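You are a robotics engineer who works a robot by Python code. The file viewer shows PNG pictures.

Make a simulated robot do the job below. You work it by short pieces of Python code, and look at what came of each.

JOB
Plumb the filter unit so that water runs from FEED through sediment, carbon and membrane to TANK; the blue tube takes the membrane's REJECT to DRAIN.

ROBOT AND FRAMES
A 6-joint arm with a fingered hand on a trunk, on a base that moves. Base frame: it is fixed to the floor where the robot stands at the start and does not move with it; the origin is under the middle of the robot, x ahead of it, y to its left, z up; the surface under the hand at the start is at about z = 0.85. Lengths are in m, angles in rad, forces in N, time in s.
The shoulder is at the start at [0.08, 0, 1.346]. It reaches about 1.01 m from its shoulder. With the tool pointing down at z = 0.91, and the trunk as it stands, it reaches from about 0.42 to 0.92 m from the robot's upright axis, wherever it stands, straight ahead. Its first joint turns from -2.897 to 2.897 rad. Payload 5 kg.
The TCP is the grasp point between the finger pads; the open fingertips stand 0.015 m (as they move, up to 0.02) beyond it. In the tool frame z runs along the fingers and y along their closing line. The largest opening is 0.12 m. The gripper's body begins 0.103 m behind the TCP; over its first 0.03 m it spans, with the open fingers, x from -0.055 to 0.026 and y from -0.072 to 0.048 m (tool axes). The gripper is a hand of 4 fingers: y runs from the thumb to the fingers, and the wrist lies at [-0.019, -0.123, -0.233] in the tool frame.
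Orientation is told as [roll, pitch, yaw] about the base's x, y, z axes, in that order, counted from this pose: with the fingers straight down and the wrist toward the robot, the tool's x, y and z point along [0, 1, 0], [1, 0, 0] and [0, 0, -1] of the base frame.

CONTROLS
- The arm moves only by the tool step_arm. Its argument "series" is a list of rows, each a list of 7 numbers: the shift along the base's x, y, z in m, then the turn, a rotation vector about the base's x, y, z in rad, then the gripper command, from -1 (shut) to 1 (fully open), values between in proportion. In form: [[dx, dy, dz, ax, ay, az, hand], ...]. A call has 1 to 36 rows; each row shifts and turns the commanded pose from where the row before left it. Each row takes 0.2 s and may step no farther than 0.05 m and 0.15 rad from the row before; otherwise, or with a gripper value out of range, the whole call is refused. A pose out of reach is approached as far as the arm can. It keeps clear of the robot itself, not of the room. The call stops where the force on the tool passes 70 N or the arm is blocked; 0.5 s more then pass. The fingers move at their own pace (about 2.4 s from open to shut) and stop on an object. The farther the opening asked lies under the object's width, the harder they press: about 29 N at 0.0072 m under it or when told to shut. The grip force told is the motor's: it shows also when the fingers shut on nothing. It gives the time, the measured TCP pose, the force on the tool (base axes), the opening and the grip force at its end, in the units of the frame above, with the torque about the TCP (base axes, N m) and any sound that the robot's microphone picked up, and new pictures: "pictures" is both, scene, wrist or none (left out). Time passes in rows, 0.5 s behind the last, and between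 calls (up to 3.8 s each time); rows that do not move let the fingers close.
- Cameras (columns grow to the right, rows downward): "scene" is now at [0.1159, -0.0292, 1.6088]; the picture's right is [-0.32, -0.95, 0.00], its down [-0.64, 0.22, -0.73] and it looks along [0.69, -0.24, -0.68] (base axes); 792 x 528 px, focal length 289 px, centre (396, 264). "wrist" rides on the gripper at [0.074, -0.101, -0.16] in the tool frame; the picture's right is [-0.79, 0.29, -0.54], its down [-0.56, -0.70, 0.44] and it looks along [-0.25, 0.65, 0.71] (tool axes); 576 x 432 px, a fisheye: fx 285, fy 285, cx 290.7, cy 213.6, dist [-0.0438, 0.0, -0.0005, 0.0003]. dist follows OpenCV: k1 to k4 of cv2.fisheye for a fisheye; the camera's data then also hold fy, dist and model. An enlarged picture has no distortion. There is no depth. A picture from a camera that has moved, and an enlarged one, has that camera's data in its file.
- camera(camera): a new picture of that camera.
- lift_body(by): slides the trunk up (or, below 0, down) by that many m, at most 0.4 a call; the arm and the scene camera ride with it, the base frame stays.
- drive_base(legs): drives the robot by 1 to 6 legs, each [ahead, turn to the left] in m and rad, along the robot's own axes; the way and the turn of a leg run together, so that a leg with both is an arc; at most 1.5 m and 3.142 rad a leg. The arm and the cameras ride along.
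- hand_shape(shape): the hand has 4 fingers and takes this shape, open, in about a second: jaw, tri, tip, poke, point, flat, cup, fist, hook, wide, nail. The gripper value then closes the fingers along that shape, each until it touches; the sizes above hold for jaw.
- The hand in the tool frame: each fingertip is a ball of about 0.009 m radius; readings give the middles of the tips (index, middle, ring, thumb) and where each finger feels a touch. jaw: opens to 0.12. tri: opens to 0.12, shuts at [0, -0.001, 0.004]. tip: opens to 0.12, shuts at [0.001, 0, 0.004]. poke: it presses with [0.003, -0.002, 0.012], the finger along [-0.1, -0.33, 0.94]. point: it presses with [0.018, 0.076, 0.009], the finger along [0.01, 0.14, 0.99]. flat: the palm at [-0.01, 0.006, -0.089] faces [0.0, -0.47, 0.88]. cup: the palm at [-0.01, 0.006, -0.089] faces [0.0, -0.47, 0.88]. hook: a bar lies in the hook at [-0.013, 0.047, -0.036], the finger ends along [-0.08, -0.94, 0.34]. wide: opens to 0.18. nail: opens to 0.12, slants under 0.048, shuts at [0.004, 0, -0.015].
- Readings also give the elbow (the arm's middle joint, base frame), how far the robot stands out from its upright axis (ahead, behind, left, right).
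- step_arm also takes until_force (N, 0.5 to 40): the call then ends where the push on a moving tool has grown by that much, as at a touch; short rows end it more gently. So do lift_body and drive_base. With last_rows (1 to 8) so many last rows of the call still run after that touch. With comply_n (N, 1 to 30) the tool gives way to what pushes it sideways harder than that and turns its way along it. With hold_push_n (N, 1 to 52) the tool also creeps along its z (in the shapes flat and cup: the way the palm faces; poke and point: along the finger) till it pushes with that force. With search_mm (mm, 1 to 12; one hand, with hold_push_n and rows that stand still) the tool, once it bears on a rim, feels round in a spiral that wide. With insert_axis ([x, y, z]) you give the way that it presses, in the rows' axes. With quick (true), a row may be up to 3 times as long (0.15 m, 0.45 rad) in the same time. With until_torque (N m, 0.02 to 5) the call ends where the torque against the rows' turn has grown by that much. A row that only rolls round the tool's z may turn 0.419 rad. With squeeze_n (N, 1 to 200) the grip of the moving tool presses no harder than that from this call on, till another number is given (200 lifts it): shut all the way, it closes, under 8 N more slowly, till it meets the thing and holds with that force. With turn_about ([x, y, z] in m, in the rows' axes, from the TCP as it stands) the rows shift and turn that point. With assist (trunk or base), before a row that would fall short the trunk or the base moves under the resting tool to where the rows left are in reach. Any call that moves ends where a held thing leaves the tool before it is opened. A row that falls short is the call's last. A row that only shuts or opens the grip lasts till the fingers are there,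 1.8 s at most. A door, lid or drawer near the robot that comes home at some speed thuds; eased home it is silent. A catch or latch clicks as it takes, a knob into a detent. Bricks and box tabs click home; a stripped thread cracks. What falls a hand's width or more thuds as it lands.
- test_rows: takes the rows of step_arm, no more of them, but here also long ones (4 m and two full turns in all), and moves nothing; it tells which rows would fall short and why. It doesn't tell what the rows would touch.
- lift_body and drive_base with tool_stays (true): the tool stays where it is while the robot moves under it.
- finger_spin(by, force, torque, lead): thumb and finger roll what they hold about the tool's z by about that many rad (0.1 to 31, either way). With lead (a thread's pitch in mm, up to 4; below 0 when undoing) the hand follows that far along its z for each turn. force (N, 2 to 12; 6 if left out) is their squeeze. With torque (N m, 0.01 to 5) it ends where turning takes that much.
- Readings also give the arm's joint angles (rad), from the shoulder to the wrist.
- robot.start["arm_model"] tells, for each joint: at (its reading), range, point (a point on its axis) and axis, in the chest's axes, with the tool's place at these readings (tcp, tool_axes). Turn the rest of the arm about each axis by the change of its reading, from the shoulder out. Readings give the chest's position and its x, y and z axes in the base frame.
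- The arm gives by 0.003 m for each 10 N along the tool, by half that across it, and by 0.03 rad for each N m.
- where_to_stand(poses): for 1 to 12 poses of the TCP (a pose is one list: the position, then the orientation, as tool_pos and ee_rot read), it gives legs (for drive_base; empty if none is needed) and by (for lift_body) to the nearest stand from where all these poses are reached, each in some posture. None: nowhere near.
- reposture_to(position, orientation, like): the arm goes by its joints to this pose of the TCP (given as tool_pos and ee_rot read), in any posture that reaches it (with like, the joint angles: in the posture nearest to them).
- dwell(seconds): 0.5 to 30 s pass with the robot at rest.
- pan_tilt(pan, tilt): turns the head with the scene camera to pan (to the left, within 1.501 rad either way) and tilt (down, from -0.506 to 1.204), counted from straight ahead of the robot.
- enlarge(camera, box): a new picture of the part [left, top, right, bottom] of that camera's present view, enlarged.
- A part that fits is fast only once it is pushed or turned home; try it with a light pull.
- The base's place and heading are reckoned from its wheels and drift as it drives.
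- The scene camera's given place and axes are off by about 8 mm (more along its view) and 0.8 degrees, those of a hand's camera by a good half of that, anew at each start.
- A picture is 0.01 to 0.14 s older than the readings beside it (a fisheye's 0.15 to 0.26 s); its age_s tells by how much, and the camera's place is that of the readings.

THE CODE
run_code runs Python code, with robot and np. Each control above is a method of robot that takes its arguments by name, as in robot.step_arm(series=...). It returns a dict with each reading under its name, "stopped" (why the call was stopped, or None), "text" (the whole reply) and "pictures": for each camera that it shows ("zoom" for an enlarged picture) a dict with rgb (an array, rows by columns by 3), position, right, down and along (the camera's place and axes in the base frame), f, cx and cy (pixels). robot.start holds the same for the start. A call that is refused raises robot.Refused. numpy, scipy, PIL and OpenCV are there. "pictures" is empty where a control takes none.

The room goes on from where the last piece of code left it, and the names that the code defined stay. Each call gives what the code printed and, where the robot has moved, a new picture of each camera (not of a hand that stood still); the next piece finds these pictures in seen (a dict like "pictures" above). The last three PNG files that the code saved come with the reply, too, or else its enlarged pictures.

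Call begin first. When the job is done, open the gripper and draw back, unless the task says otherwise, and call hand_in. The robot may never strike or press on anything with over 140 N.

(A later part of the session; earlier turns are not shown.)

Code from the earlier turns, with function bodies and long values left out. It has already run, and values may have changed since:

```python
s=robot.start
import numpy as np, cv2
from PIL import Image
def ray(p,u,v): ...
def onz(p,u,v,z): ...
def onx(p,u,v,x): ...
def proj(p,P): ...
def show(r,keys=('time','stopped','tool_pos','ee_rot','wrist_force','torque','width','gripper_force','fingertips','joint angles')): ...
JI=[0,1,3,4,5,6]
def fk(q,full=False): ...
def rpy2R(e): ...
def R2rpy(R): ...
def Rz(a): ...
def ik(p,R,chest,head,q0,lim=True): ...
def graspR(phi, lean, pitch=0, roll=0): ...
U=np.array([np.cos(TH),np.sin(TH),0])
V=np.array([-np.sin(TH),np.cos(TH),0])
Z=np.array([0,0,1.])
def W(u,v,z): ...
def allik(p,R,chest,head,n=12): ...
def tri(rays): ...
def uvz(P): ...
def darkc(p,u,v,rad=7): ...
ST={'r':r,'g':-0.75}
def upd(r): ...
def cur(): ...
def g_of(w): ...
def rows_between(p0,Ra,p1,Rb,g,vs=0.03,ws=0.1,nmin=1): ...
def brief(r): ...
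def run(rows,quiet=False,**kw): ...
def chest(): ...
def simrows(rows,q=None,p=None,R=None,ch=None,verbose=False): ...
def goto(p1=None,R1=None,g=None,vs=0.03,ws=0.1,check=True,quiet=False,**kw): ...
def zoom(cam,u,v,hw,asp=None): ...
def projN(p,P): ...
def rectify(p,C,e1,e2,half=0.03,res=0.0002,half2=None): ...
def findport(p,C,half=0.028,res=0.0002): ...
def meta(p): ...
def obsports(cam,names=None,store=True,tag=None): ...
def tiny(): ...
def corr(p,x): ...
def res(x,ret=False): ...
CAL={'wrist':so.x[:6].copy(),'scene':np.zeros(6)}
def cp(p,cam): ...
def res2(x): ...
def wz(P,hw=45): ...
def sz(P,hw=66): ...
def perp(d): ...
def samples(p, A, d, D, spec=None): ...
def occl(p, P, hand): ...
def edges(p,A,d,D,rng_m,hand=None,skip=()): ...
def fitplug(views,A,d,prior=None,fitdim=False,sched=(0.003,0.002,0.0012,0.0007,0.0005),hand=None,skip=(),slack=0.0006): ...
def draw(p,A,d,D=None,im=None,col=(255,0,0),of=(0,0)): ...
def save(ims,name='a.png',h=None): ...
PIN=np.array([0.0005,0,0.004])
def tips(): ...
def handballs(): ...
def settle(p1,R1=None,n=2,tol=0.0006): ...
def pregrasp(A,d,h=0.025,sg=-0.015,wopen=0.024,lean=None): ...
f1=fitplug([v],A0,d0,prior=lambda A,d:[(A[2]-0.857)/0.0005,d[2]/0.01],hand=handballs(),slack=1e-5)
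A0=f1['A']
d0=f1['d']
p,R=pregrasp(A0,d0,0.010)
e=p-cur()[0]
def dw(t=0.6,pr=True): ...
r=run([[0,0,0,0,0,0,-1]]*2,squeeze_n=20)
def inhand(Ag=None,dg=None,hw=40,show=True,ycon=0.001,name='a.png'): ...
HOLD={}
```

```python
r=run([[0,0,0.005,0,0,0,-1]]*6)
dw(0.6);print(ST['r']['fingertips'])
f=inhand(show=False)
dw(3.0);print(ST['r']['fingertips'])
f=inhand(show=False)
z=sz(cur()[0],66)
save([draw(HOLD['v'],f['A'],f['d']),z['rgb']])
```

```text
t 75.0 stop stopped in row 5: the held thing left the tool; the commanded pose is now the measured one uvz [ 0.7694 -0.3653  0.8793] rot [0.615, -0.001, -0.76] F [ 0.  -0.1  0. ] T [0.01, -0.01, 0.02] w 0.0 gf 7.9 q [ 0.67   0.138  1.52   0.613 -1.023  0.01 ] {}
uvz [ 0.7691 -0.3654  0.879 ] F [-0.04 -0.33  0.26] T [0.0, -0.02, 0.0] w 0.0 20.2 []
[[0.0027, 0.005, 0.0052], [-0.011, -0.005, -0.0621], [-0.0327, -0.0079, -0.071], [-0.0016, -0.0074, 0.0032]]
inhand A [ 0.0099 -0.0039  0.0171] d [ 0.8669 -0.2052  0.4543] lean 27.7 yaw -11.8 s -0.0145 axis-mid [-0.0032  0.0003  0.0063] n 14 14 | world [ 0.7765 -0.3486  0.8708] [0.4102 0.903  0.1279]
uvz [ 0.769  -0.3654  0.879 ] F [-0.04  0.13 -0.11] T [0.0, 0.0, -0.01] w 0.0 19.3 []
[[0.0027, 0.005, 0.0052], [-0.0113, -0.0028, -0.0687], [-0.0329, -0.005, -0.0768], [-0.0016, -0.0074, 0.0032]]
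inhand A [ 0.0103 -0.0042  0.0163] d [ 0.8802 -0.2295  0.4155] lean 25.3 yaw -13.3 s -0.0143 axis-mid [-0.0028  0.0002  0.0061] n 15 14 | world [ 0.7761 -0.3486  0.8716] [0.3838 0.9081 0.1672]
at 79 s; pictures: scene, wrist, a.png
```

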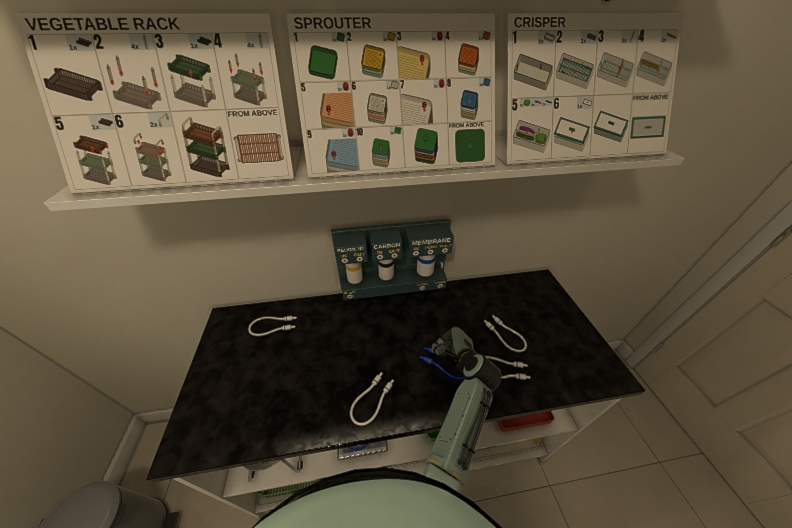

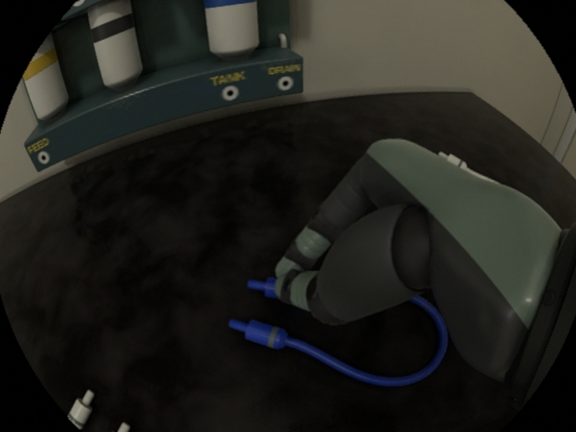

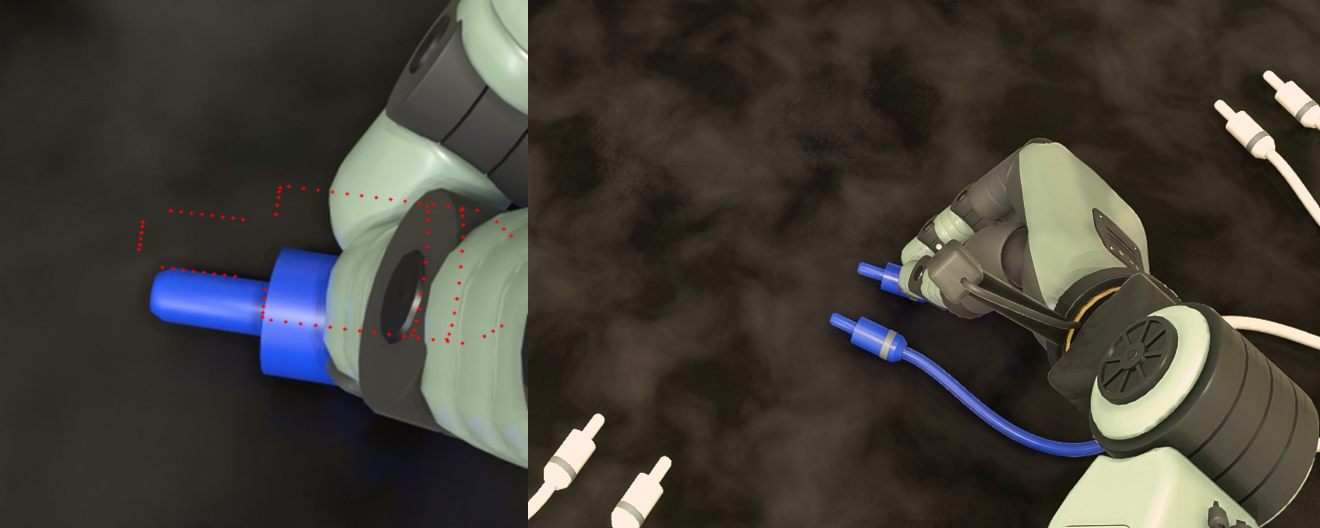

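```python
r=goto(cur()[0]+Z*0.06,g=g_of(0.016),squeeze_n=200)
c,h=chest();cpos=np.array(seen['scene']['position'])
opts=[]
for ang in np.radians(np.arange(0,360,30)):
    P=W(0.72,-0.2,1.22);x=-(P-cpos)/np.linalg.norm(P-cpos);a=V-(V@x)*x;a/=np.linalg.norm(a);z=a*np.cos(ang)+np.cross(x,a)*np.sin(ang);R=np.c_[x,np.cross(z,x),z]
    rows=rows_between(*cur(),P,R,-0.75);e,j,el,q=simrows(rows)
    print(round(np.degrees(ang)),uvz(z),len(rows),round(e,4),round(j,2),round(el,2),q[JI]);opts.append((P,R))
```

```text
t 79.7 stop None uvz [ 0.7676 -0.3652  0.9406] rot [0.611, -0.002, -0.761] F [-0.4 -0.1 -0.3] T [0.0, -0.01, -0.01] w 0.0149 gf 0.1 q [ 0.672  0.143  1.689  0.56  -1.169  0.119] {}
0 [ 0.0467  0.9974 -0.0543] 15 0.0 0.11 1.07 [ 0.641   0.2775  1.5598  1.9408 -1.5686 -0.3485]
30 [-0.3383  0.8638 -0.3734] 16 0.0 0.1 1.07 [ 0.5786  0.5718  1.3517  1.7631 -1.9836 -0.3148]
60 [-0.6327  0.4987 -0.5924] 19 0.1194 0.08 1.07 [ 0.4469  0.6371  1.4014  1.5899 -2.0071 -0.3001]
90 [-0.7576  0.     -0.6528] 22 0.134 1.11 1.07 [ 0.236   1.3645  0.0349  0.5822 -2.0071 -1.2507]
120 [-0.6794 -0.4987 -0.5382] 26 0.149 0.36 1.07 [ 0.0606  1.3737  0.0349  0.0806 -2.0071 -1.4409]
150 [-0.4193 -0.8638 -0.2794] 30 0.1477 0.25 1.07 [-0.1017  1.3156  0.0349 -0.4256 -2.0071 -1.6368]
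180 [-0.0467 -0.9974  0.0543] 30 0.1732 0.3 1.06 [-0.2723  0.4216  1.7992 -1.7208 -2.0071  3.002 ]
210 [ 0.3383 -0.8638  0.3734] 26 0.0959 0.42 1.06 [-0.4178  0.3615  1.7992 -1.7931 -2.0071  3.002 ]
240 [ 0.6327 -0.4987  0.5924] 22 0.1055 0.84 1.06 [-0.4581  0.1007  1.9955 -1.767  -1.5965  3.002 ]
270 [ 0.7576 -0.      0.6528] 19 0.1497 0.83 1.06 [ 0.3936 -0.2934  2.0303  2.8623 -0.3799 -1.122 ]
300 [0.6794 0.4987 0.5382] 16 0.018 0.24 1.06 [ 0.3052 -0.1961  1.8246  2.8623 -0.6698 -1.2169]
330 [0.4193 0.8638 0.2794] 15 0.0 0.11 1.06 [ 0.5612 -0.0138  1.7228  2.1993 -1.0867 -0.5675]
at 80 s; pictures: scene, wrist
```

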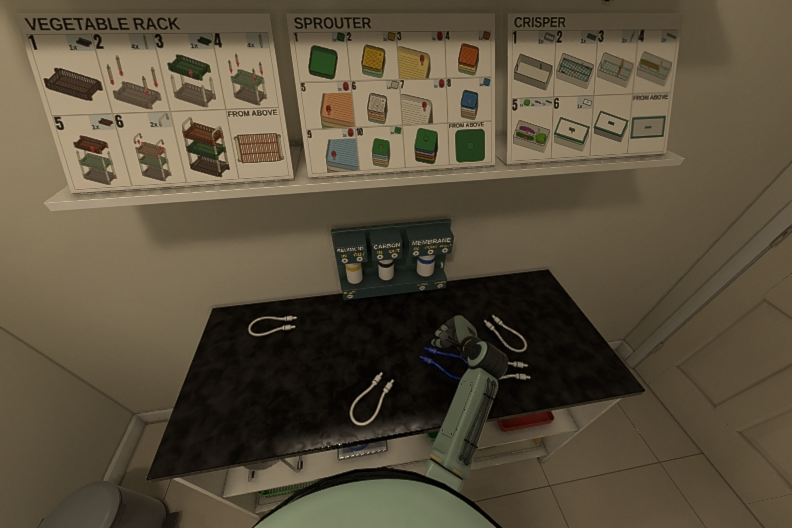

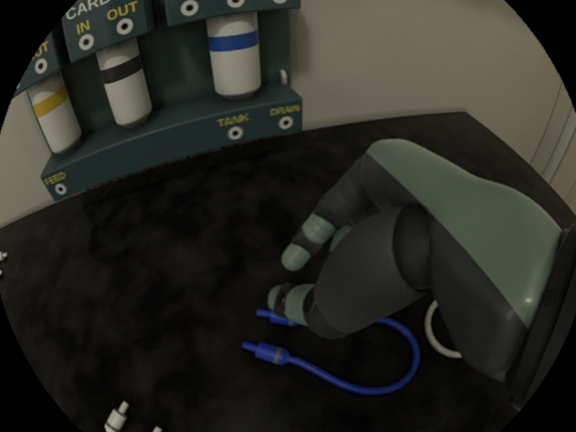

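```python
P,R=opts[0]
r=goto(cur()[0]+Z*0.08,quiet=True)
r=goto(P,R)
def prof(lbl):
    dw(0.5,False);p,R=cur();z=sz(p-R[:,2]*0.015,66)
    res_=0.0002
    im,n=rectify(z,p-R[:,2]*0.015,R[:,1],R[:,2],0.05,res_,0.04);im=im.copy();m=im.shape[0]//2
    for k in range(-5,3):
        y_=int(m+(k*0.01+0.015)/res_);cv2.line(im,(0,y_),(14,y_),(255,255,0),1);cv2.putText(im,f'z{k}',(16,y_+3),0,0.4,(255,255,255))
    for t in (ST['r']['fingertips'][0],ST['r']['fingertips'][3]):
        cv2.circle(im,(int(n+t[1]/res_),int(m+(t[2]+0.015)/res_)),int(0.009/res_),(255,255,0),1)
    cv2.putText(im,lbl,(100,15),0,0.5,(255,255,255));print(lbl,ST['r']['fingertips'],ST['r']['width'])
    return im
ims=[prof('tip 15')]
upd(robot.hand_shape(shape='nail'));run([[0,0,0,0,0,0,g_of(0.025)]]*2,quiet=True);ims.append(prof('nail 25'))
run([[0,0,0,0,0,0,g_of(0.012)]]*2,quiet=True);ims.append(prof('nail 12'))
upd(robot.hand_shape(shape='tri'));run([[0,0,0,0,0,0,g_of(0.015)]]*2,quiet=True);ims.append(prof('tri 15'))
Image.fromarray(np.vstack([np.hstack(ims[:2]),np.hstack(ims[2:])])).save('a.png')
```

```text
t 84.0 stop None uvz [ 0.7233 -0.1981  1.2203] rot [1.502, -0.711, -0.125] F [-0.2 -0.4  0.5] T [0.04, 0.04, 0.01] w 0.0152 gf 0.1 q [ 0.637  0.279  1.562  1.943 -1.564 -0.346] {}
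tip 15 [[0.0013, 0.0162, 0.0053], [-0.0108, -0.0031, -0.0568], [-0.0331, -0.0076, -0.0656], [0.0001, -0.018, 0.0038]] 0.0152
nail 25 [[0.0037, 0.0212, -0.0154], [-0.0108, -0.0031, -0.0568], [-0.0328, -0.0072, -0.0658], [0.0029, -0.0224, -0.0161]] 0.0248
nail 12 [[0.0055, 0.0163, -0.0134], [-0.0108, -0.0031, -0.0568], [-0.0328, -0.0072, -0.0658], [0.0031, -0.0155, -0.0156]] 0.0118
tri 15 [[0.0124, 0.0169, 0.0054], [-0.0124, 0.0156, 0.005], [-0.0334, -0.0075, -0.0653], [0.0, -0.0172, 0.0045]] 0.014
at 95 s; pictures: scene, wrist, a.png
```

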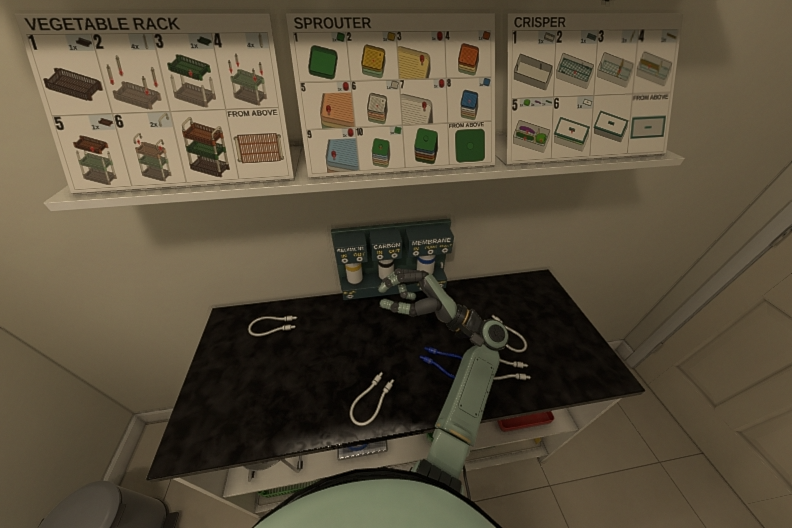

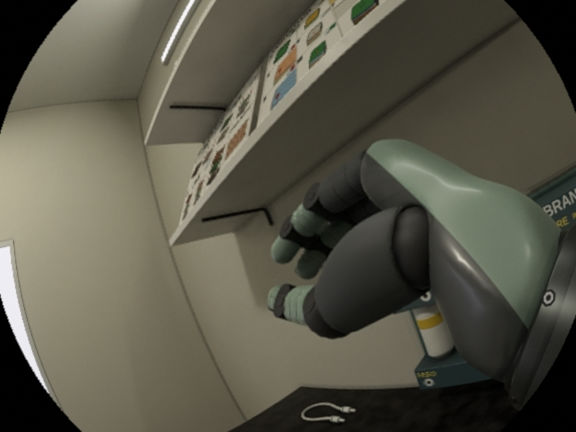

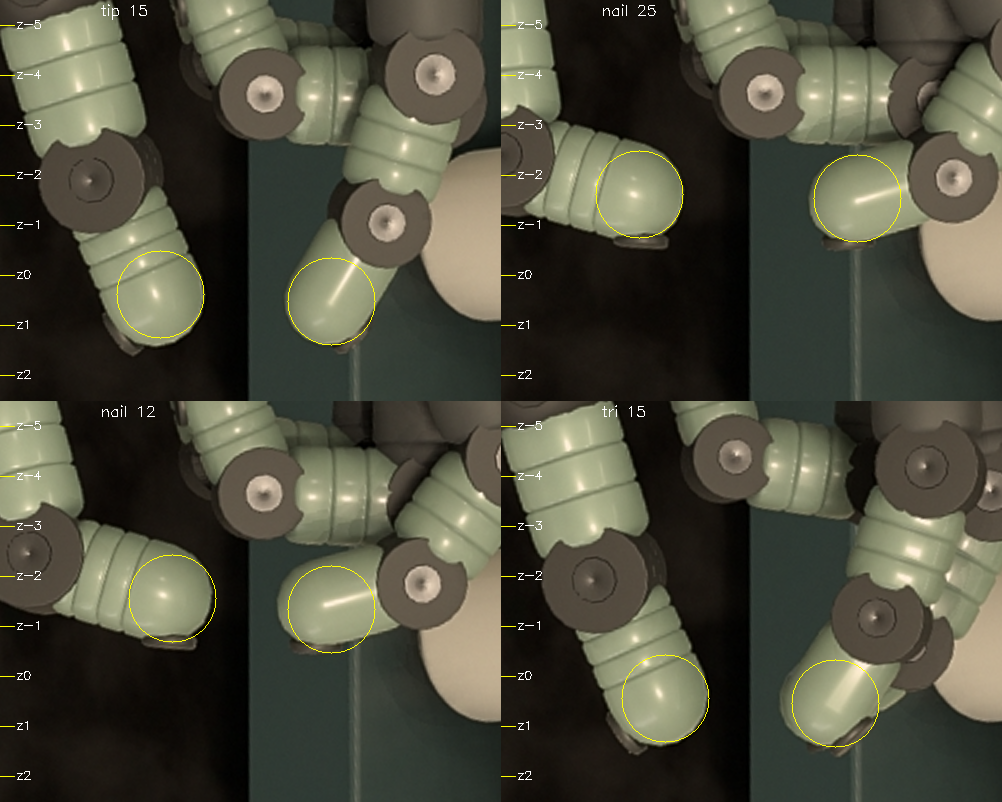

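```python
upd(robot.hand_shape(shape='tip'));run([[0,0,0,0,0,0,g_of(0.024)]]*2,quiet=True)
p,R=pregrasp(A0,d0,0.12,lean=0)
r=goto(p,R)
p,R=pregrasp(A0,d0,0.035,lean=0)
r=goto(p-d0*0.015,R,vs=0.02);dw()
def ontable(Ag,dg,hw=45,show=True,zz=0.857):
    v=wz(Ag-dg*0.008,hw)
    f=fitplug([v],Ag,dg,prior=lambda A,d:[(A[2]-zz)/0.0005,d[2]/0.01],hand=handballs(),slack=1e-5,sched=(0.004,0.003,0.002,0.0012,0.0007,0.0005))
    print('table fit',uvz(f['A']),'phi %.1f'%np.degrees(np.arctan2(f['d']@V,f['d']@U)),f['n'],f['inl']);f['v']=v
    if show: save([draw(v,f['A'],f['d'])])
    return f
f=ontable(A0,d0)
```

```text
t 103.0 stop None uvz [ 0.7705 -0.3618  0.9816] rot [-0.004, 0.0, -0.76] F [0.5 0.1 1. ] T [0.01, 0.0, 0.0] w 0.0246 gf 0.1 q [ 0.367  0.241  1.848 -0.155 -1.463  0.22 ] {}
t 104.4 stop None uvz [ 0.7619 -0.3741  0.895 ] rot [0.006, 0.006, -0.758] F [-0.3 -0.5  0. ] T [-0.03, -0.03, 0.01] w 0.0246 gf 0.0 q [ 0.405  0.176  1.674 -0.131 -1.225  0.22 ] {}
uvz [ 0.7618 -0.3741  0.8948] F [0.2  0.03 0.12] T [0.02, -0.02, 0.04] w 0.0246 0.1 []
table fit [ 0.7776 -0.3484  0.858 ] phi 60.3 90 84
at 105 s; pictures: scene, wrist, a.png
```

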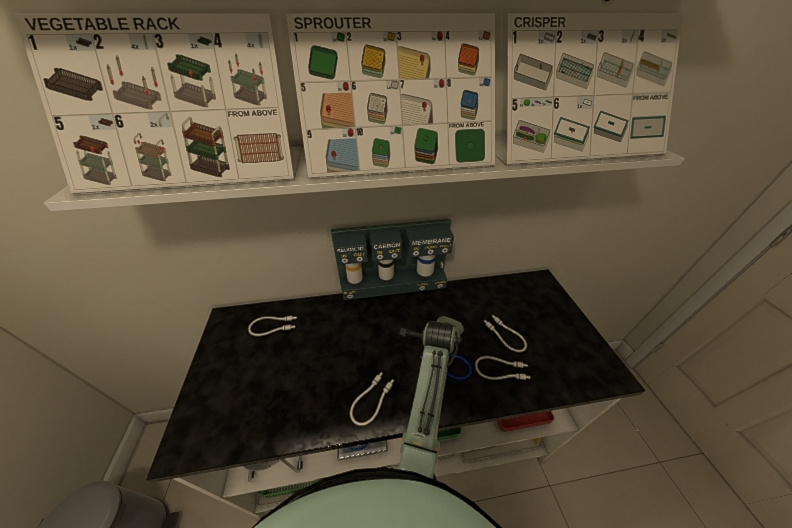

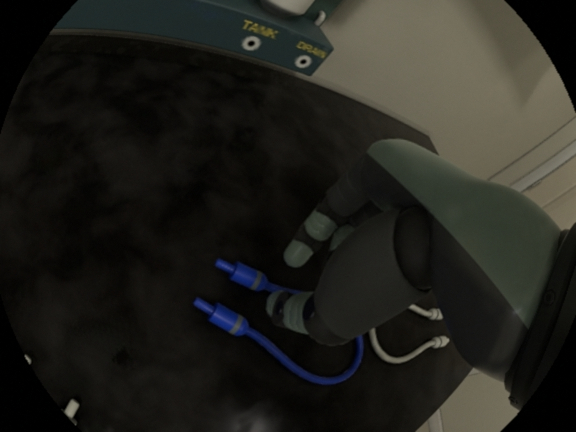

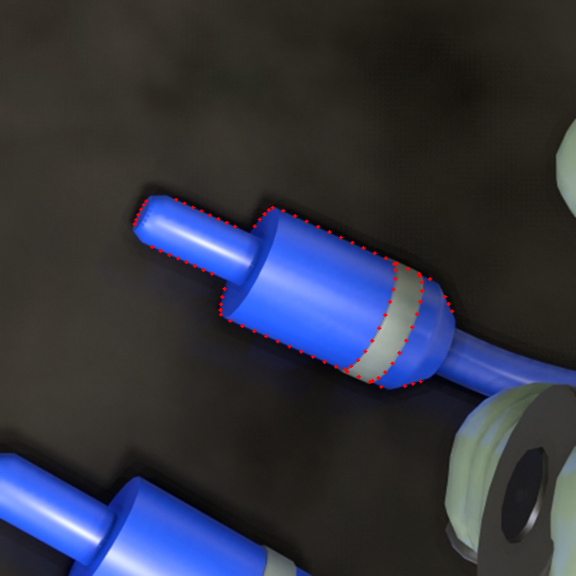

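```python
def descend(Fz=2.5,step=0.001,n=12,pr=True):
    for i in range(n):
        r=run([[0,0,-step,0,0,0,ST['g']]],quiet=True);F=dw(0.5,False)
        if F[2]>Fz: break
    if pr: print('down',uvz(cur()[0]),np.round(F,1),ST['r'].get('touch'))
    return F
A0=f['A'].copy();A0[2]=0.857;d0=f['d'].copy();d0[2]=0;d0/=np.linalg.norm(d0)
p,R=pregrasp(A0,d0,0.025,sg=-0.014,lean=0);goto(p,R,vs=0.01,quiet=True)
p,R=pregrasp(A0,d0,0.007,sg=-0.014,lean=0);goto(p,R,vs=0.006,quiet=True);settle(p,R,1,0.001)
print('err',R.T@(cur()[0]-p))
descend(3.0)
r=run([[0,0,0,0,0,0,-1]]*3,squeeze_n=6)
dw(0.6);print(ST['r']['fingertips'])
f=inhand(A0,d0)
```

```text
err [0.0001 0.001  0.0013]
down [ 0.7716 -0.3617  0.8659] [-1.5  0.4  3.6] [[0.0049, 0.0226, 0.0166], None, None, None]
t 113.6 stop None uvz [ 0.7715 -0.3615  0.8665] rot [0.005, -0.005, -0.643] F [ 0.7 -0.5  3.8] T [-0.04, -0.01, -0.02] w 0.0074 gf 6.1 q [ 0.4    0.175  1.592 -0.068 -1.119  0.117] {'touch': [[0.0028, 0.0071, 0.0098], None, None, [-0.0001, -0.0082, 0.0061]]}
uvz [ 0.7715 -0.3615  0.8665] F [ 0.88 -0.79  3.95] T [-0.02, -0.01, -0.01] w 0.0074 6.0 [('touch', [[0.0029, 0.0085, 0.009], None, None, [0.0005, -0.0082, 0.0057]])]
[[0.002, 0.0116, 0.0054], [-0.0105, -0.0023, -0.0691], [-0.0335, -0.0046, -0.0782], [0.0001, -0.0159, 0.0027]]
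inhand A [ 0.0138 -0.0016  0.0084] d [ 0.9996 -0.0222  0.0172] lean 1.0 yaw -1.3 s -0.0128 axis-mid [-0.0001  0.0009  0.0042] n 50 47 | world [ 0.777  -0.3488  0.8581] [ 0.4758  0.8795 -0.0123]
at 114 s; pictures: scene, wrist, a.png
```

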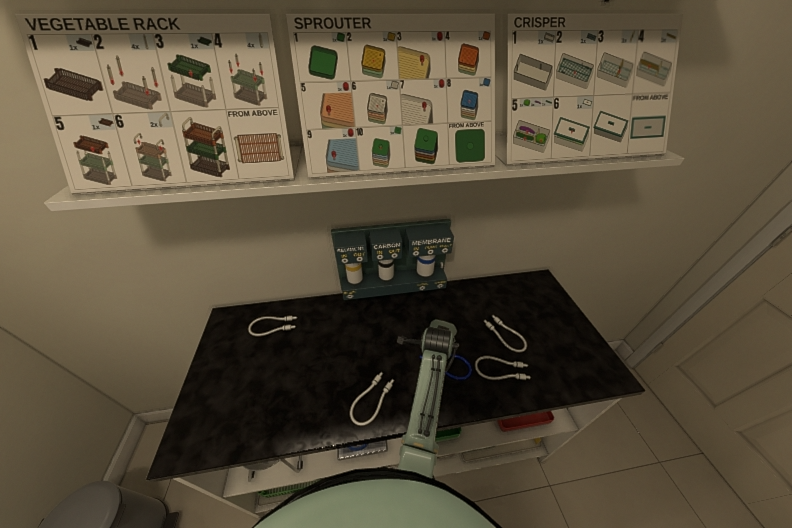

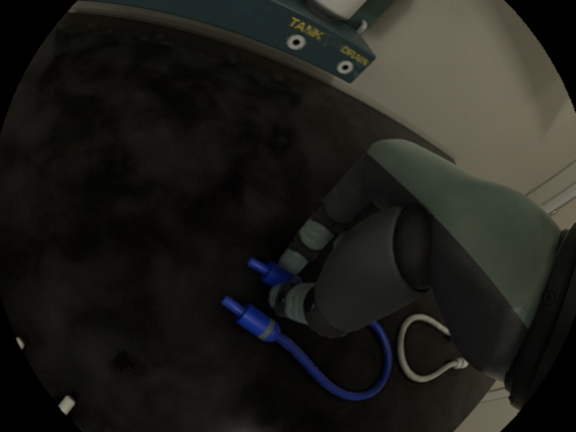

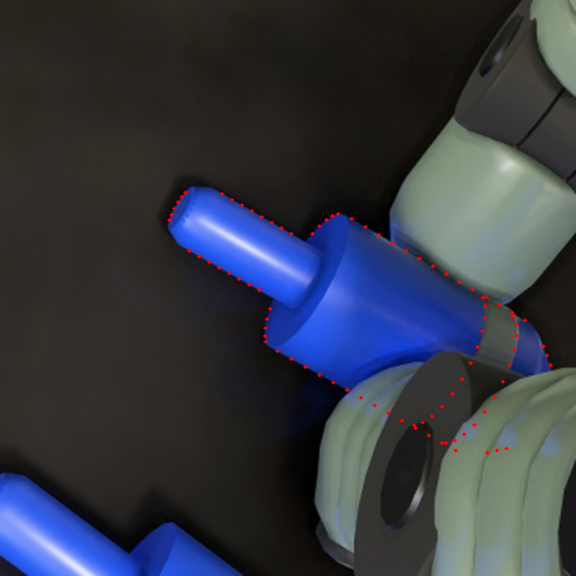

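```python
r=run([[0,0,0.004,0,0,0,-1]]*8)
dw(0.6);print(ST['r']['fingertips'][0],ST['r']['fingertips'][3])
if not r['stopped']:
    f=inhand()
    for sq in (10,15):
        r=run([[0,0,0,0,0,0,-1]]*4,squeeze_n=sq,quiet=True);dw(1.0);print(ST['r']['fingertips'][0],ST['r']['fingertips'][3])
        f=inhand()
        if r['stopped']: break
```

```text
t 115.6 stop stopped in row 6: the held thing left the tool; the commanded pose is now the measured one uvz [ 0.7716 -0.361   0.8795] rot [0.003, 0.0, -0.644] F [-0.1  1.2 -0.4] T [0.01, 0.0, 0.0] w 0.0 gf 0.0 q [ 0.398  0.176  1.63  -0.068 -1.166  0.115] {}
uvz [ 0.7716 -0.361   0.8796] F [ 0.14  0.05 -0.08] T [0.01, 0.04, 0.03] w 0.0 6.3 []
[0.0036, 0.0048, 0.0047] [0.0002, -0.009, 0.0019]
at 116 s; pictures: scene, wrist
```

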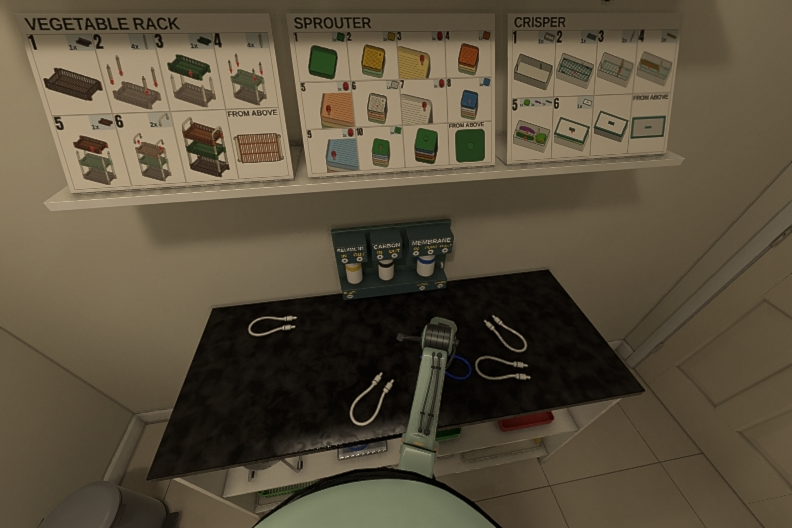

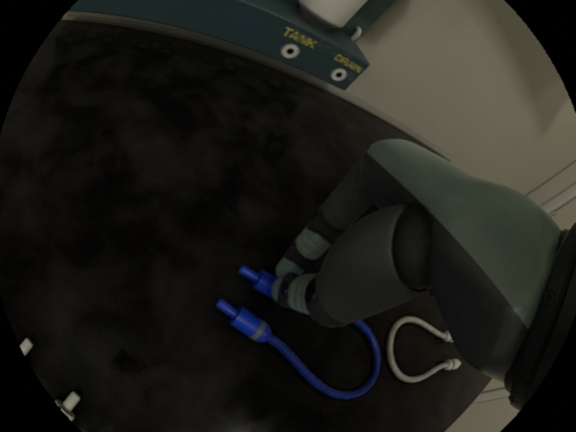

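```python
r=goto(cur()[0]+Z*0.015-d0*0.012,g=g_of(0.023),squeeze_n=200,quiet=True);dw(1.0,False)
f=ontable(A0,d0,show=False)
A0=f['A'].copy();A0[2]=0.857;d0=f['d'].copy();d0[2]=0;d0/=np.linalg.norm(d0)
R=graspR(np.arctan2(d0[1],d0[0]),0,roll=np.radians(-2.5));G=A0-d0*0.013
goto(G+Z*0.025-R@PIN,R,vs=0.01,quiet=True)
p=G+Z*0.007-R@PIN;goto(p,R,vs=0.006,quiet=True);settle(p,R,1,0.001)
print('err',R.T@(cur()[0]-p))
descend(8.0)
def st():
    F=dw(0.5,False);r=ST['r'];print('z %.4f'%r['tool_pos'][2],np.round(F,1),'w',r['width'],r['gripper_force'],r['fingertips'][0],r['fingertips'][3],r.get('touch'))
st()
r=run([[0,0,0,0,0,0,-1]]*3,squeeze_n=15,quiet=True);st()
for i in range(8):
    r=run([[0,0,0.001,0,0,0,-1]],quiet=True);st()
    if r['stopped'] or ST['r']['width']<0.003: break
f=inhand(A0,d0)
```

```text
table fit [ 0.7756 -0.345   0.8575] phi 60.8 89 84
err [-0.0005 -0.0004  0.0001]
down [ 0.7677 -0.3578  0.8672] [-1.1  0.6  8.9] [None, None, None, [0.0033, -0.0256, 0.0142]]
z 0.8670 [-1.3  0.6 10.2] w 0.0244 0.3 [0.0008, 0.0202, 0.0047] [-0.0004, -0.0213, 0.0026] [None, None, None, [0.0042, -0.0269, 0.0156]]
z 0.8673 [-2.4  2.8  9.1] w 0.0071 15.2 [0.0022, 0.0102, 0.0042] [-0.001, -0.0161, 0.004] [[0.0015, 0.004, 0.0062], None, None, [0.0008, -0.0139, 0.01]]
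z 0.8674 [-2.5  2.7  8.2] w 0.0071 15.2 [0.0022, 0.0102, 0.0042] [-0.001, -0.0161, 0.004] [[0.0015, 0.0043, 0.0063], None, None, [0.001, -0.014, 0.0102]]
z 0.8660 [-2.5  1.5  6.6] w 0.0071 15.3 [0.0022, 0.0102, 0.0042] [-0.001, -0.0161, 0.004] [[0.0022, 0.0038, 0.0062], None, None, [0.0009, -0.0123, 0.0097]]
z 0.8660 [-1.7  0.5  4.2] w 0.0071 14.9 [0.0029, 0.0099, 0.005] [0.0007, -0.0156, 0.0039] [[0.0027, 0.0045, 0.0058], None, None, [0.0011, -0.0109, 0.0076]]
z 0.8660 [-0.9  0.1  2.3] w 0.0071 15.3 [0.0029, 0.0099, 0.005] [0.0007, -0.0156, 0.0039] [[0.0015, 0.0052, 0.0067], None, None, [0.001, -0.0101, 0.0071]]
z 0.8662 [0.  0.1 0.6] w 0.007 14.8 [0.0029, 0.0104, 0.0052] [0.0007, -0.0156, 0.0039] [[0.002, 0.0053, 0.0059], None, None, [0.0014, -0.0096, 0.0048]]
z 0.8682 [ 0.  -0.2 -0.3] w 0.007 14.9 [0.0029, 0.0104, 0.0052] [0.0003, -0.0158, 0.0033] [[0.0027, 0.0043, 0.006], None, None, [0.0007, -0.0086, 0.0058]]
z 0.8683 [ 0.6 -0.1 -0.1] w 0.007 14.8 [0.0029, 0.0104, 0.0052] [0.0003, -0.0158, 0.0033] [[0.0027, 0.0044, 0.0065], None, None, [0.0012, -0.0098, 0.0063]]
z 0.8703 [ 0.1  0.1 -0.2] w 0.007 15.0 [0.0029, 0.0104, 0.0052] [0.0003, -0.0158, 0.0033] [[0.0033, 0.0049, 0.0059], None, None, [0.0008, -0.0088, 0.0056]]
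inhand A [ 0.0159 -0.0126 -0.0058] d [ 0.532  -0.3923 -0.7504] lean -54.7 yaw -23.1 s -0.0190 axis-mid [ 0.0041 -0.0024  0.0042] n 28 18 | world [ 0.764  -0.3381  0.8755] [-0.1166  0.6747  0.7289]
at 136 s; pictures: scene, wrist, a.png
```

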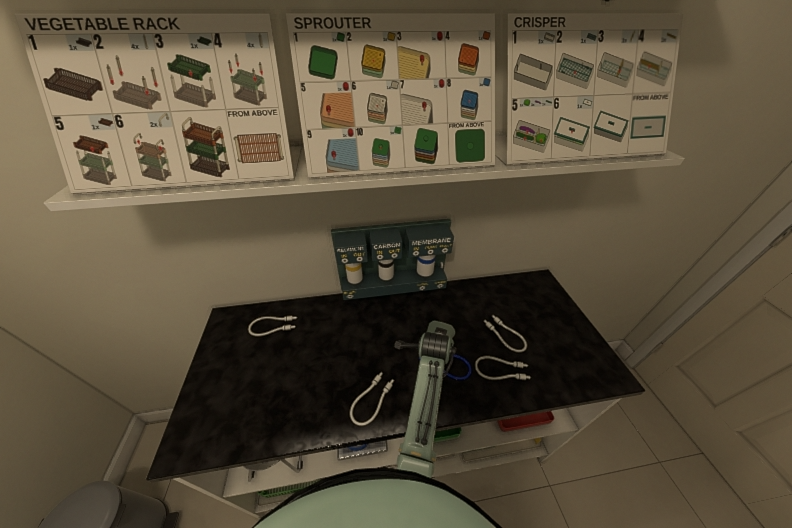

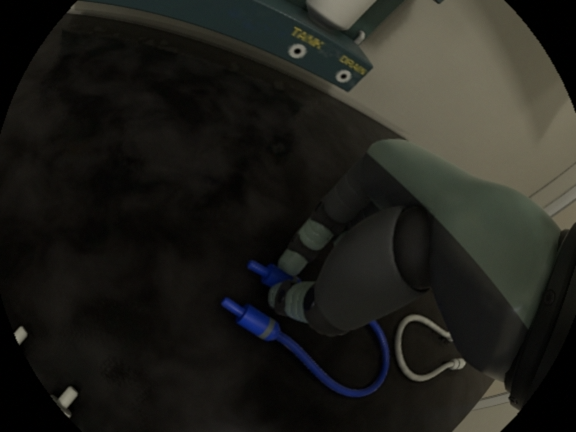

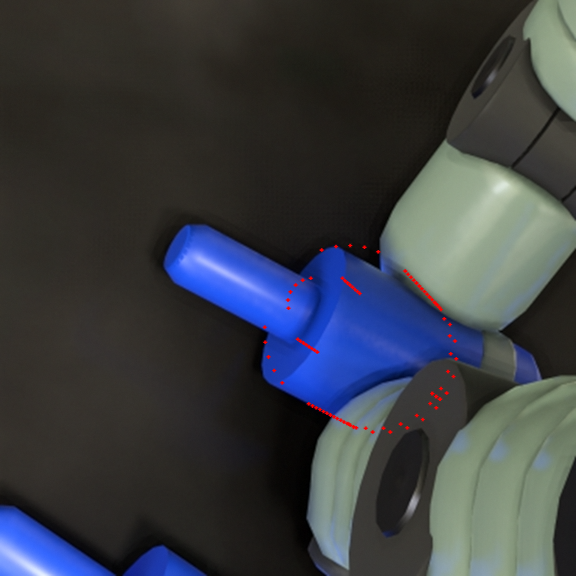

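```python
HOLD.update(A=np.array([0.014,-0.003,0.0085]),d=np.array([1.,0,0]))
f=inhand(show=False);dw(3,False);st();f=inhand(show=False)
for i in range(4):
    r=run([[0,0,0.001,0,0,0,-1]]*4,quiet=True);st()
    if r['stopped'] or ST['r']['width']<0.003: break
    f=inhand()
```

```text
inhand A [ 0.014  -0.0042  0.0114] d [ 0.9982 -0.0604 -0.0005] lean -0.0 yaw -3.5 s -0.0125 axis-mid [-0.     -0.0007  0.0072] n 40 39 | world [ 0.7712 -0.3442  0.8586] [ 0.4267  0.9044 -0.0072]
z 0.8702 [-0.1  0.2  0. ] w 0.007 15.0 [0.0029, 0.0104, 0.0052] [0.0003, -0.0158, 0.0033] [[0.0032, 0.0045, 0.0055], None, None, [0.0015, -0.0085, 0.0058]]
inhand A [ 0.0141 -0.0044  0.011 ] d [ 0.998  -0.0625 -0.0017] lean -0.1 yaw -3.6 s -0.0126 axis-mid [-0.     -0.0009  0.0068] n 40 39 | world [ 0.771  -0.344   0.8589] [ 0.4248  0.9053 -0.0062]
z 0.8749 [-0.4  0.2  0. ] w 0.007 15.0 [0.0017, 0.0108, 0.0045] [0.0015, -0.0152, 0.0037] [[0.0022, 0.0045, 0.0057], None, None, [0.0023, -0.0094, 0.0055]]
inhand A [ 0.0151 -0.0015  0.0111] d [ 0.9993  0.0373 -0.0048] lean -0.3 yaw 2.1 s -0.0135 axis-mid [0.     0.0002 0.0071] n 41 40 | world [ 0.7744 -0.3436  0.8636] [0.5126 0.8586 0.0015]
z 0.8774 [-0.2  0.1 -0.2] w 0.007 14.7 [0.0017, 0.0108, 0.0045] [0.0003, -0.0156, 0.0035] [[0.0024, 0.0051, 0.0069], None, None, [0.0009, -0.0086, 0.0065]]
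inhand A [ 0.0147 -0.0021  0.0091] d [ 1.      0.0062 -0.0021] lean -0.1 yaw 0.4 s -0.0137 axis-mid [0.     0.0002 0.0051] n 46 43 | world [ 0.7734 -0.344   0.8681] [ 0.4859  0.874  -0.0026]
z 0.8823 [-0.1 -0.  -0.4] w 0.0068 14.5 [0.0017, 0.0108, 0.0045] [0.0003, -0.0156, 0.0035] [[0.0017, 0.0051, 0.0081], None, None, [0.0015, -0.009, 0.0075]]
inhand A [ 0.0142 -0.0031  0.0107] d [ 1.     -0.0062  0.0029] lean 0.2 yaw -0.4 s -0.0132 axis-mid [-0.     -0.0006  0.0067] n 41 39 | world [ 0.774  -0.3441  0.8714] [ 0.4752  0.8799 -0.0082]
z 0.8864 [ 0.4 -0.1 -0.1] w 0.0068 14.8 [0.0017, 0.0108, 0.0045] [0.0003, -0.0156, 0.0035] [[0.0021, 0.0052, 0.0069], None, None, [0.0009, -0.0097, 0.0073]]
inhand A [ 0.0143 -0.0036  0.0112] d [ 1.     -0.0038  0.0046] lean 0.3 yaw -0.2 s -0.0134 axis-mid [-0.     -0.0012  0.0072] n 42 41 | world [ 0.773  -0.344   0.8749] [ 0.4773  0.8787 -0.0098]
at 146 s; pictures: scene, wrist, a.png
```

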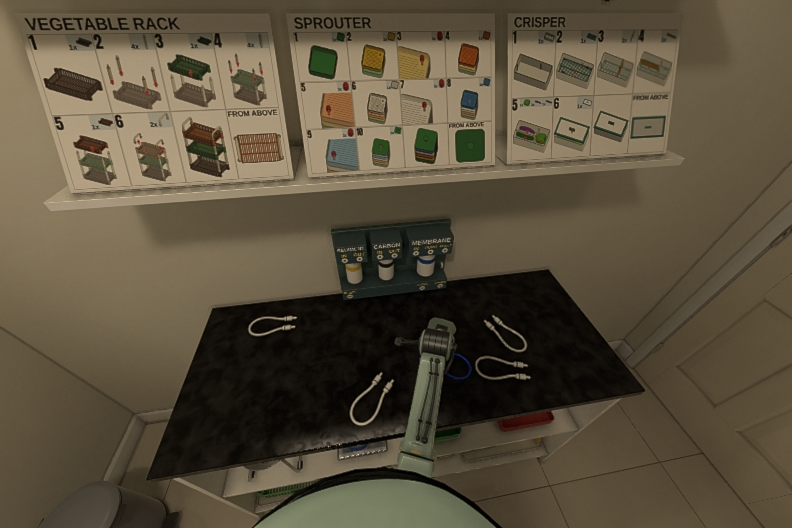

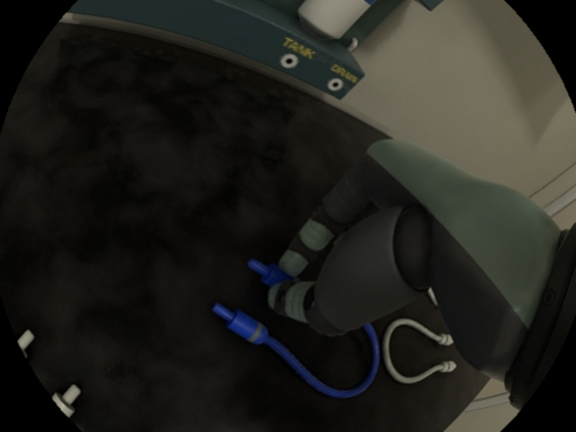

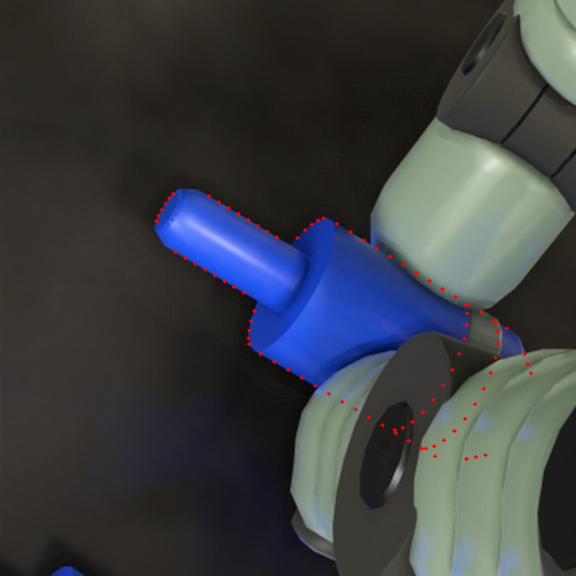

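```python
p,R=cur();side=R[:,1].copy();side[2]=0
r=goto(p+side*0.04,vs=0.003);st()
z=sz(cur()[0],80)
r=goto(cur()[0]-Z*0.014,vs=0.002)
descend(1.0)
r=run([[0,0,0,0,0,0,g_of(0.026)]]*2,squeeze_n=200)
r=goto(cur()[0]+Z*0.06-d0*0.02,vs=0.01)
dw()
z2=sz(cur()[0]-Z*0.06,80)
save([z['rgb'],z2['rgb']],h=400)
```

```text
t 149.5 stop None uvz [ 0.8026 -0.3765  0.8864] rot [-0.005, -0.046, -0.626] F [ 0.2 -0.6  0. ] T [-0.03, 0.0, -0.01] w 0.0054 gf 15.3 q [ 0.4    0.239  1.545 -0.068 -1.096  0.096] {'touch': [[0.0024, 0.0052, 0.0072], None, None, [-0.0001, -0.0091, 0.007]]}
z 0.8866 [-0.1  0.5 -0.3] w 0.0054 14.8 [0.0011, 0.0103, 0.0051] [-0.0014, -0.0153, 0.0038] [[0.0021, 0.005, 0.007], None, None, [-0.0005, -0.0087, 0.006]]
t 152.2 stop None uvz [ 0.8027 -0.3764  0.8719] rot [-0.005, -0.046, -0.626] F [-0.6 -0.2  0.2] T [-0.02, 0.05, 0.03] w 0.0055 gf 15.1 q [ 0.401  0.237  1.506 -0.07  -1.056  0.099] {'touch': [[0.0016, 0.0043, 0.0067], None, None, [-0.0002, -0.0088, 0.0072]]}
down [ 0.8023 -0.3772  0.868 ] [-0.3 -0.2  1.9] [[0.0023, 0.0035, 0.0068], None, None, [-0.0006, -0.009, 0.0059]]
t 159.3 stop None uvz [ 0.8036 -0.3766  0.867 ] rot [-0.005, -0.046, -0.626] F [0.1 0.1 1.6] T [0.04, 0.0, -0.01] w 0.0278 gf 0.0 q [ 0.4    0.236  1.496 -0.07  -1.044  0.101] {'touch': [None, None, None, [0.0055, -0.028, 0.0157]]}
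t 161.2 stop None uvz [ 0.7927 -0.3949  0.9269] rot [-0.006, -0.047, -0.628] F [ 0.1 -0.1 -0.3] T [0.01, 0.0, -0.01] w 0.0258 gf 0.1 q [ 0.443  0.25   1.653 -0.037 -1.211  0.045] {}
uvz [ 0.7927 -0.3947  0.9264] F [ 0.33  0.18 -0.16] T [0.0, -0.01, -0.05] w 0.0258 0.0 []
at 162 s; pictures: scene, wrist, a.png
```

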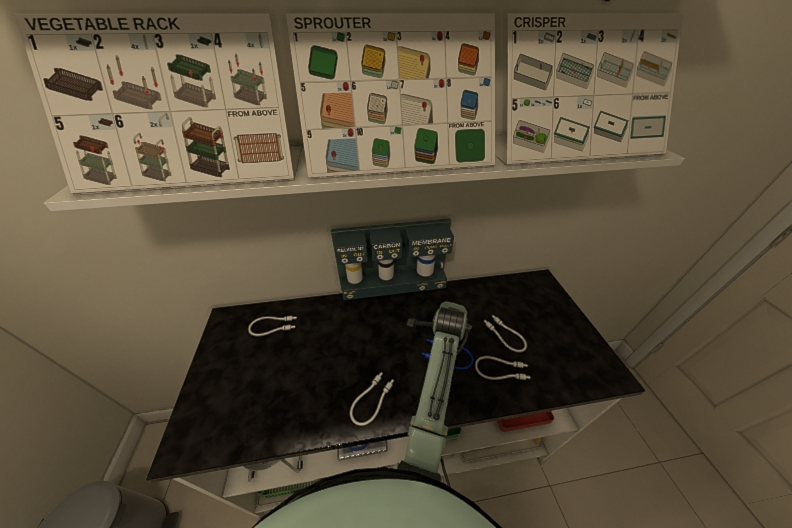

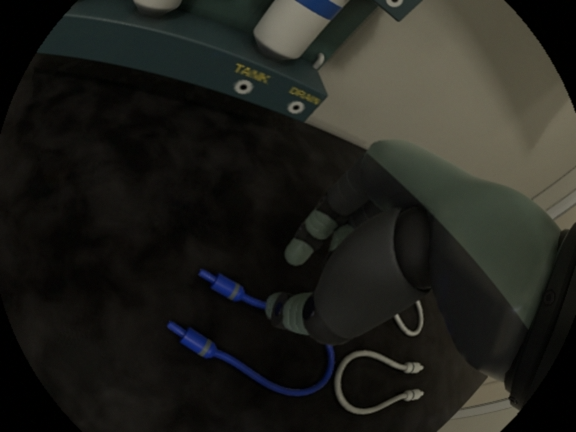

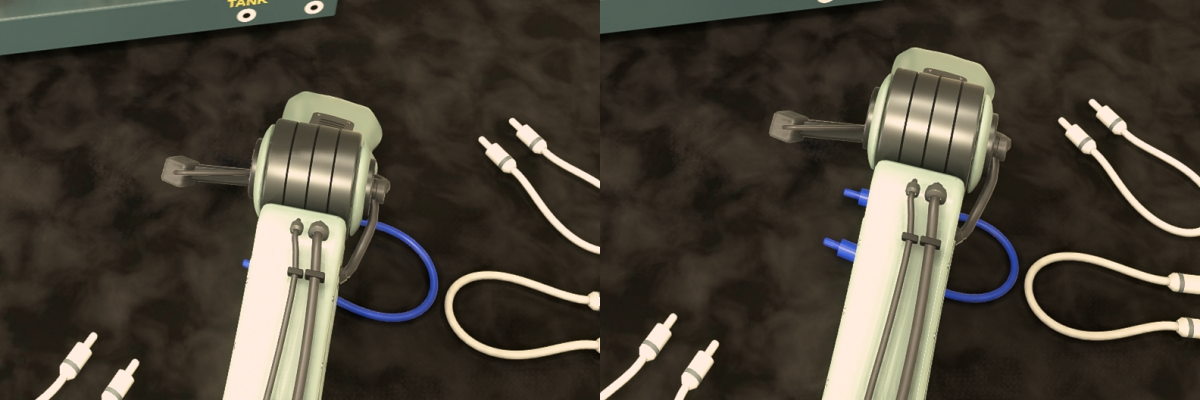

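```python
def initplug(p,tip,rear,z=0.857):
    T=onz(p,*tip,z);B=onz(p,*rear,z);d=(T-B)/np.linalg.norm(T-B);return (T+B)/2+d*0.0068,d
w=cp(seen['wrist'],'wrist')
fa=ontable(*initplug(w,(200,272),(243,297)),show=False)
fb=ontable(*initplug(w,(168,324),(215,353)),show=False)
print('gap',np.linalg.norm(fa['A']-fb['A']))
save([draw(f['v'],f['A'],f['d']) for f in (fa,fb)],h=350)
# fixed camera-in-tool transform
Ts=[]
for i in range(1):
    r=upd(robot.step_arm(series=[[0,0,0,0,0,0,ST['g']]],pictures='wrist'));w=r['pictures']['wrist'];p,R=cur()
    print(R.T@(w['position']-p),R.T@np.c_[w['right'],w['down'],w['along']])
    c=robot.camera(camera='wrist');print([k for k in c]);w=c['pictures']['wrist'];print(R.T@(w['position']-p))
w=s['pictures']['wrist'];p=np.array(s['tool_pos']);R=rpy2R(s['ee_rot']);print(R.T@(w['position']-p),R.T@np.c_[w['right'],w['down'],w['along']])
```

```text
table fit [ 0.8094 -0.3649  0.8571] phi 62.5 90 85
table fit [ 0.7618 -0.3346  0.857 ] phi 56.2 90 82
gap 0.05644543989724819
[ 0.0729 -0.0997 -0.16  ] [[-0.7888 -0.5615 -0.2499]
 [ 0.2895 -0.6981  0.6547]
 [-0.5422  0.4442  0.7133]]
['stopped', 'text', 'taken', 'pictures']
[ 0.0729 -0.0997 -0.16  ]
[ 0.0741 -0.101  -0.1602] [[-0.7906 -0.5585 -0.2512]
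 [ 0.2877 -0.7009  0.6527]
 [-0.5405  0.4438  0.7148]]
at 162 s; pictures: scene, wrist, a.png
```

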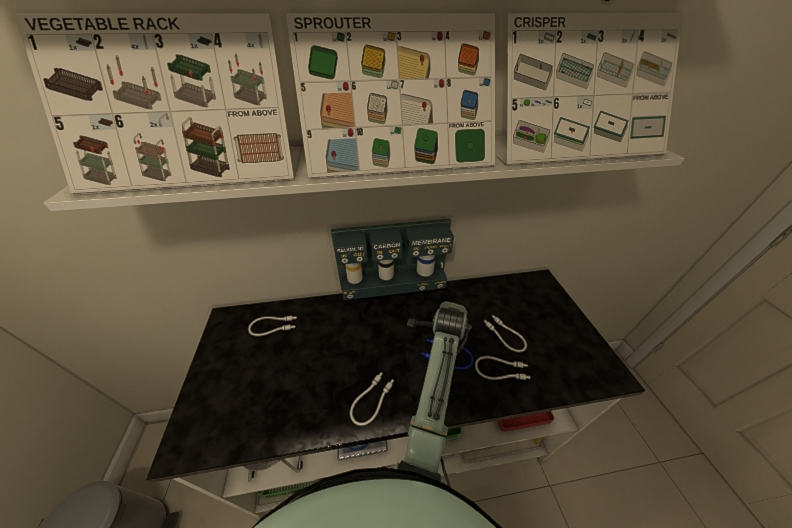

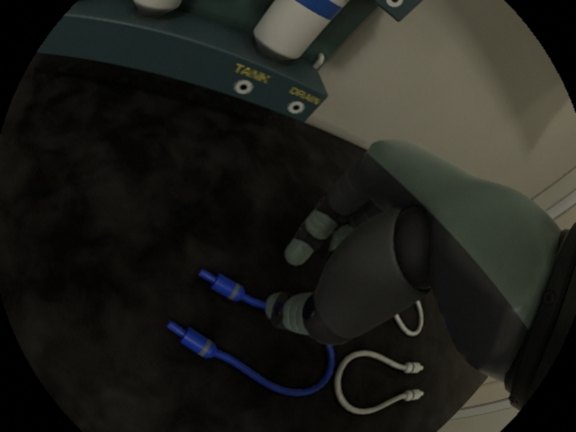

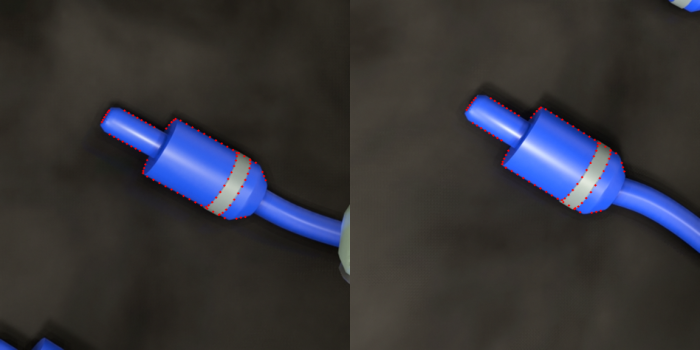

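```python
w=s['pictures']['wrist'];p=np.array(s['tool_pos']);R=rpy2R(s['ee_rot'])
CAMP=np.array([0.074,-0.101,-0.160]);CAMR=R.T@np.c_[w['right'],w['down'],w['along']];u_,_,vt=np.linalg.svd(CAMR);CAMR=u_@vt
_t=corr(dict(position=CAMP,right=CAMR[:,0],down=CAMR[:,1],along=CAMR[:,2]),CAL['wrist'])
CAMP2=_t['position'];CAMR2=np.c_[_t['right'],_t['down'],_t['along']]
def toolfrom(v):
    R=np.c_[v['right'],v['down'],v['along']]@CAMR2.T;return v['position']-R@CAMP2,R
def handballs(pR=None):
    p,R=pR or cur();ft=np.array(ST['r']['fingertips']);out=[]
    if ST['r']['shape']=='nail':
        for k in np.linspace(0,0.035,8):
            out.append((p+R@(ft[3]+np.array([0,-k,-0.27*k])),0.0105+0.08*k));out.append((p+R@(ft[0]+np.array([0,k,-0.27*k])),0.010))
    else:
        for k in np.linspace(0,0.04,9):
            out.append((p+R@(ft[3]+np.array([0,-0.4*k,-k])),0.0105+0.1*k))
        out.append((p+R@ft[0],0.0095))
    return out
def inhand(hw=40,show=True,ycon=0.001,name='a.png',sched=(0.003,0.002,0.0012,0.0007,0.0005),v=None,pr=True):
    p,R=cur();ft=np.array(ST['r']['fingertips']);mid=(ft[0]+ft[3])/2
    if v is None: v=wz(p+R@HOLD['A'],hw)
    p,R=toolfrom(v)
    def prior(A,d):
        a=R.T@(A-p);dd=R.T@d;t=(mid-a)@dd;c=a+dd*t
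        return [(c[1]-mid[1])/ycon,dd[1]/0.1]
    f=fitplug([v],p+R@HOLD['A'],R@HOLD['d'],prior=prior,hand=handballs((p,R)),slack=1e-5,sched=sched)
    a=R.T@(f['A']-p);dd=R.T@f['d'];t=(mid-a)@dd;c=a+dd*t
    f['a']=a;f['dd']=dd;f['v']=v
    good=f['inl']>=0.85*f['n'] and f['n']>=28
    if good: HOLD.update(A=a,d=dd,v=v,f=f)
    if pr: print('inhand' if good else 'BAD','A',a,'lean %.1f yaw %.1f'%(np.degrees(np.arctan2(dd[2],dd[0])),np.degrees(np.arcsin(dd[1]))),'s %.4f'%t,'axis-mid',c-mid,'n',f['n'],f['inl'],'| world',uvz(f['A']),uvz(f['d']))
    if show: save([draw(v,f['A'],f['d'])],name,h=420)
    f['good']=good
    return f
PINN=np.array([0.0033,-0.0005,-0.0157])
upd(robot.hand_shape(shape='nail'));run([[0,0,0,0,0,0,g_of(0.024)]]*2,quiet=True);print(ST['r']['fingertips'])
A0=fb['A'].copy();A0[2]=0.857;d0=fb['d'].copy();d0[2]=0;d0/=np.linalg.norm(d0)
R=graspR(np.arctan2(d0[1],d0[0]),0);G=A0-d0*0.014
goto(G+Z*0.035-R@PINN,R,vs=0.02,quiet=True)
p=G+Z*0.018-R@PINN;goto(p,R,vs=0.006,quiet=True);settle(p,R,1,0.001);st()
p=G+Z*0.008-R@PINN;r=goto(p,R,vs=0.002,until_force=3);st()
descend(4.0)
```

```text
[[0.0033, 0.0197, -0.0146], [-0.0123, -0.0037, -0.0555], [-0.0334, -0.0081, -0.0651], [0.0036, -0.0217, -0.0172]]
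z 0.8608 [-0.2  0.  -0. ] w 0.0245 0.0 [0.004, 0.0221, -0.0151] [0.0036, -0.0217, -0.0172] None
t 170.4 stop None uvz [ 0.753  -0.3512  0.8501] rot [0.005, -0.005, -0.714] F [0.9 0.9 0.5] T [-0.01, 0.0, -0.03] w 0.0245 gf 0.0 q [ 0.372  0.115  1.616 -0.136 -1.096  0.23 ] {}
z 0.8497 [ 0.2 -0.5 -0.1] w 0.0245 0.0 [0.004, 0.0221, -0.0151] [0.0036, -0.0217, -0.0172] None
down [ 0.753  -0.3498  0.8436] [-0.   0.7  4. ] [[0.0089, 0.0162, -0.0063], None, None, None]
at 178 s; pictures: scene, wrist
```

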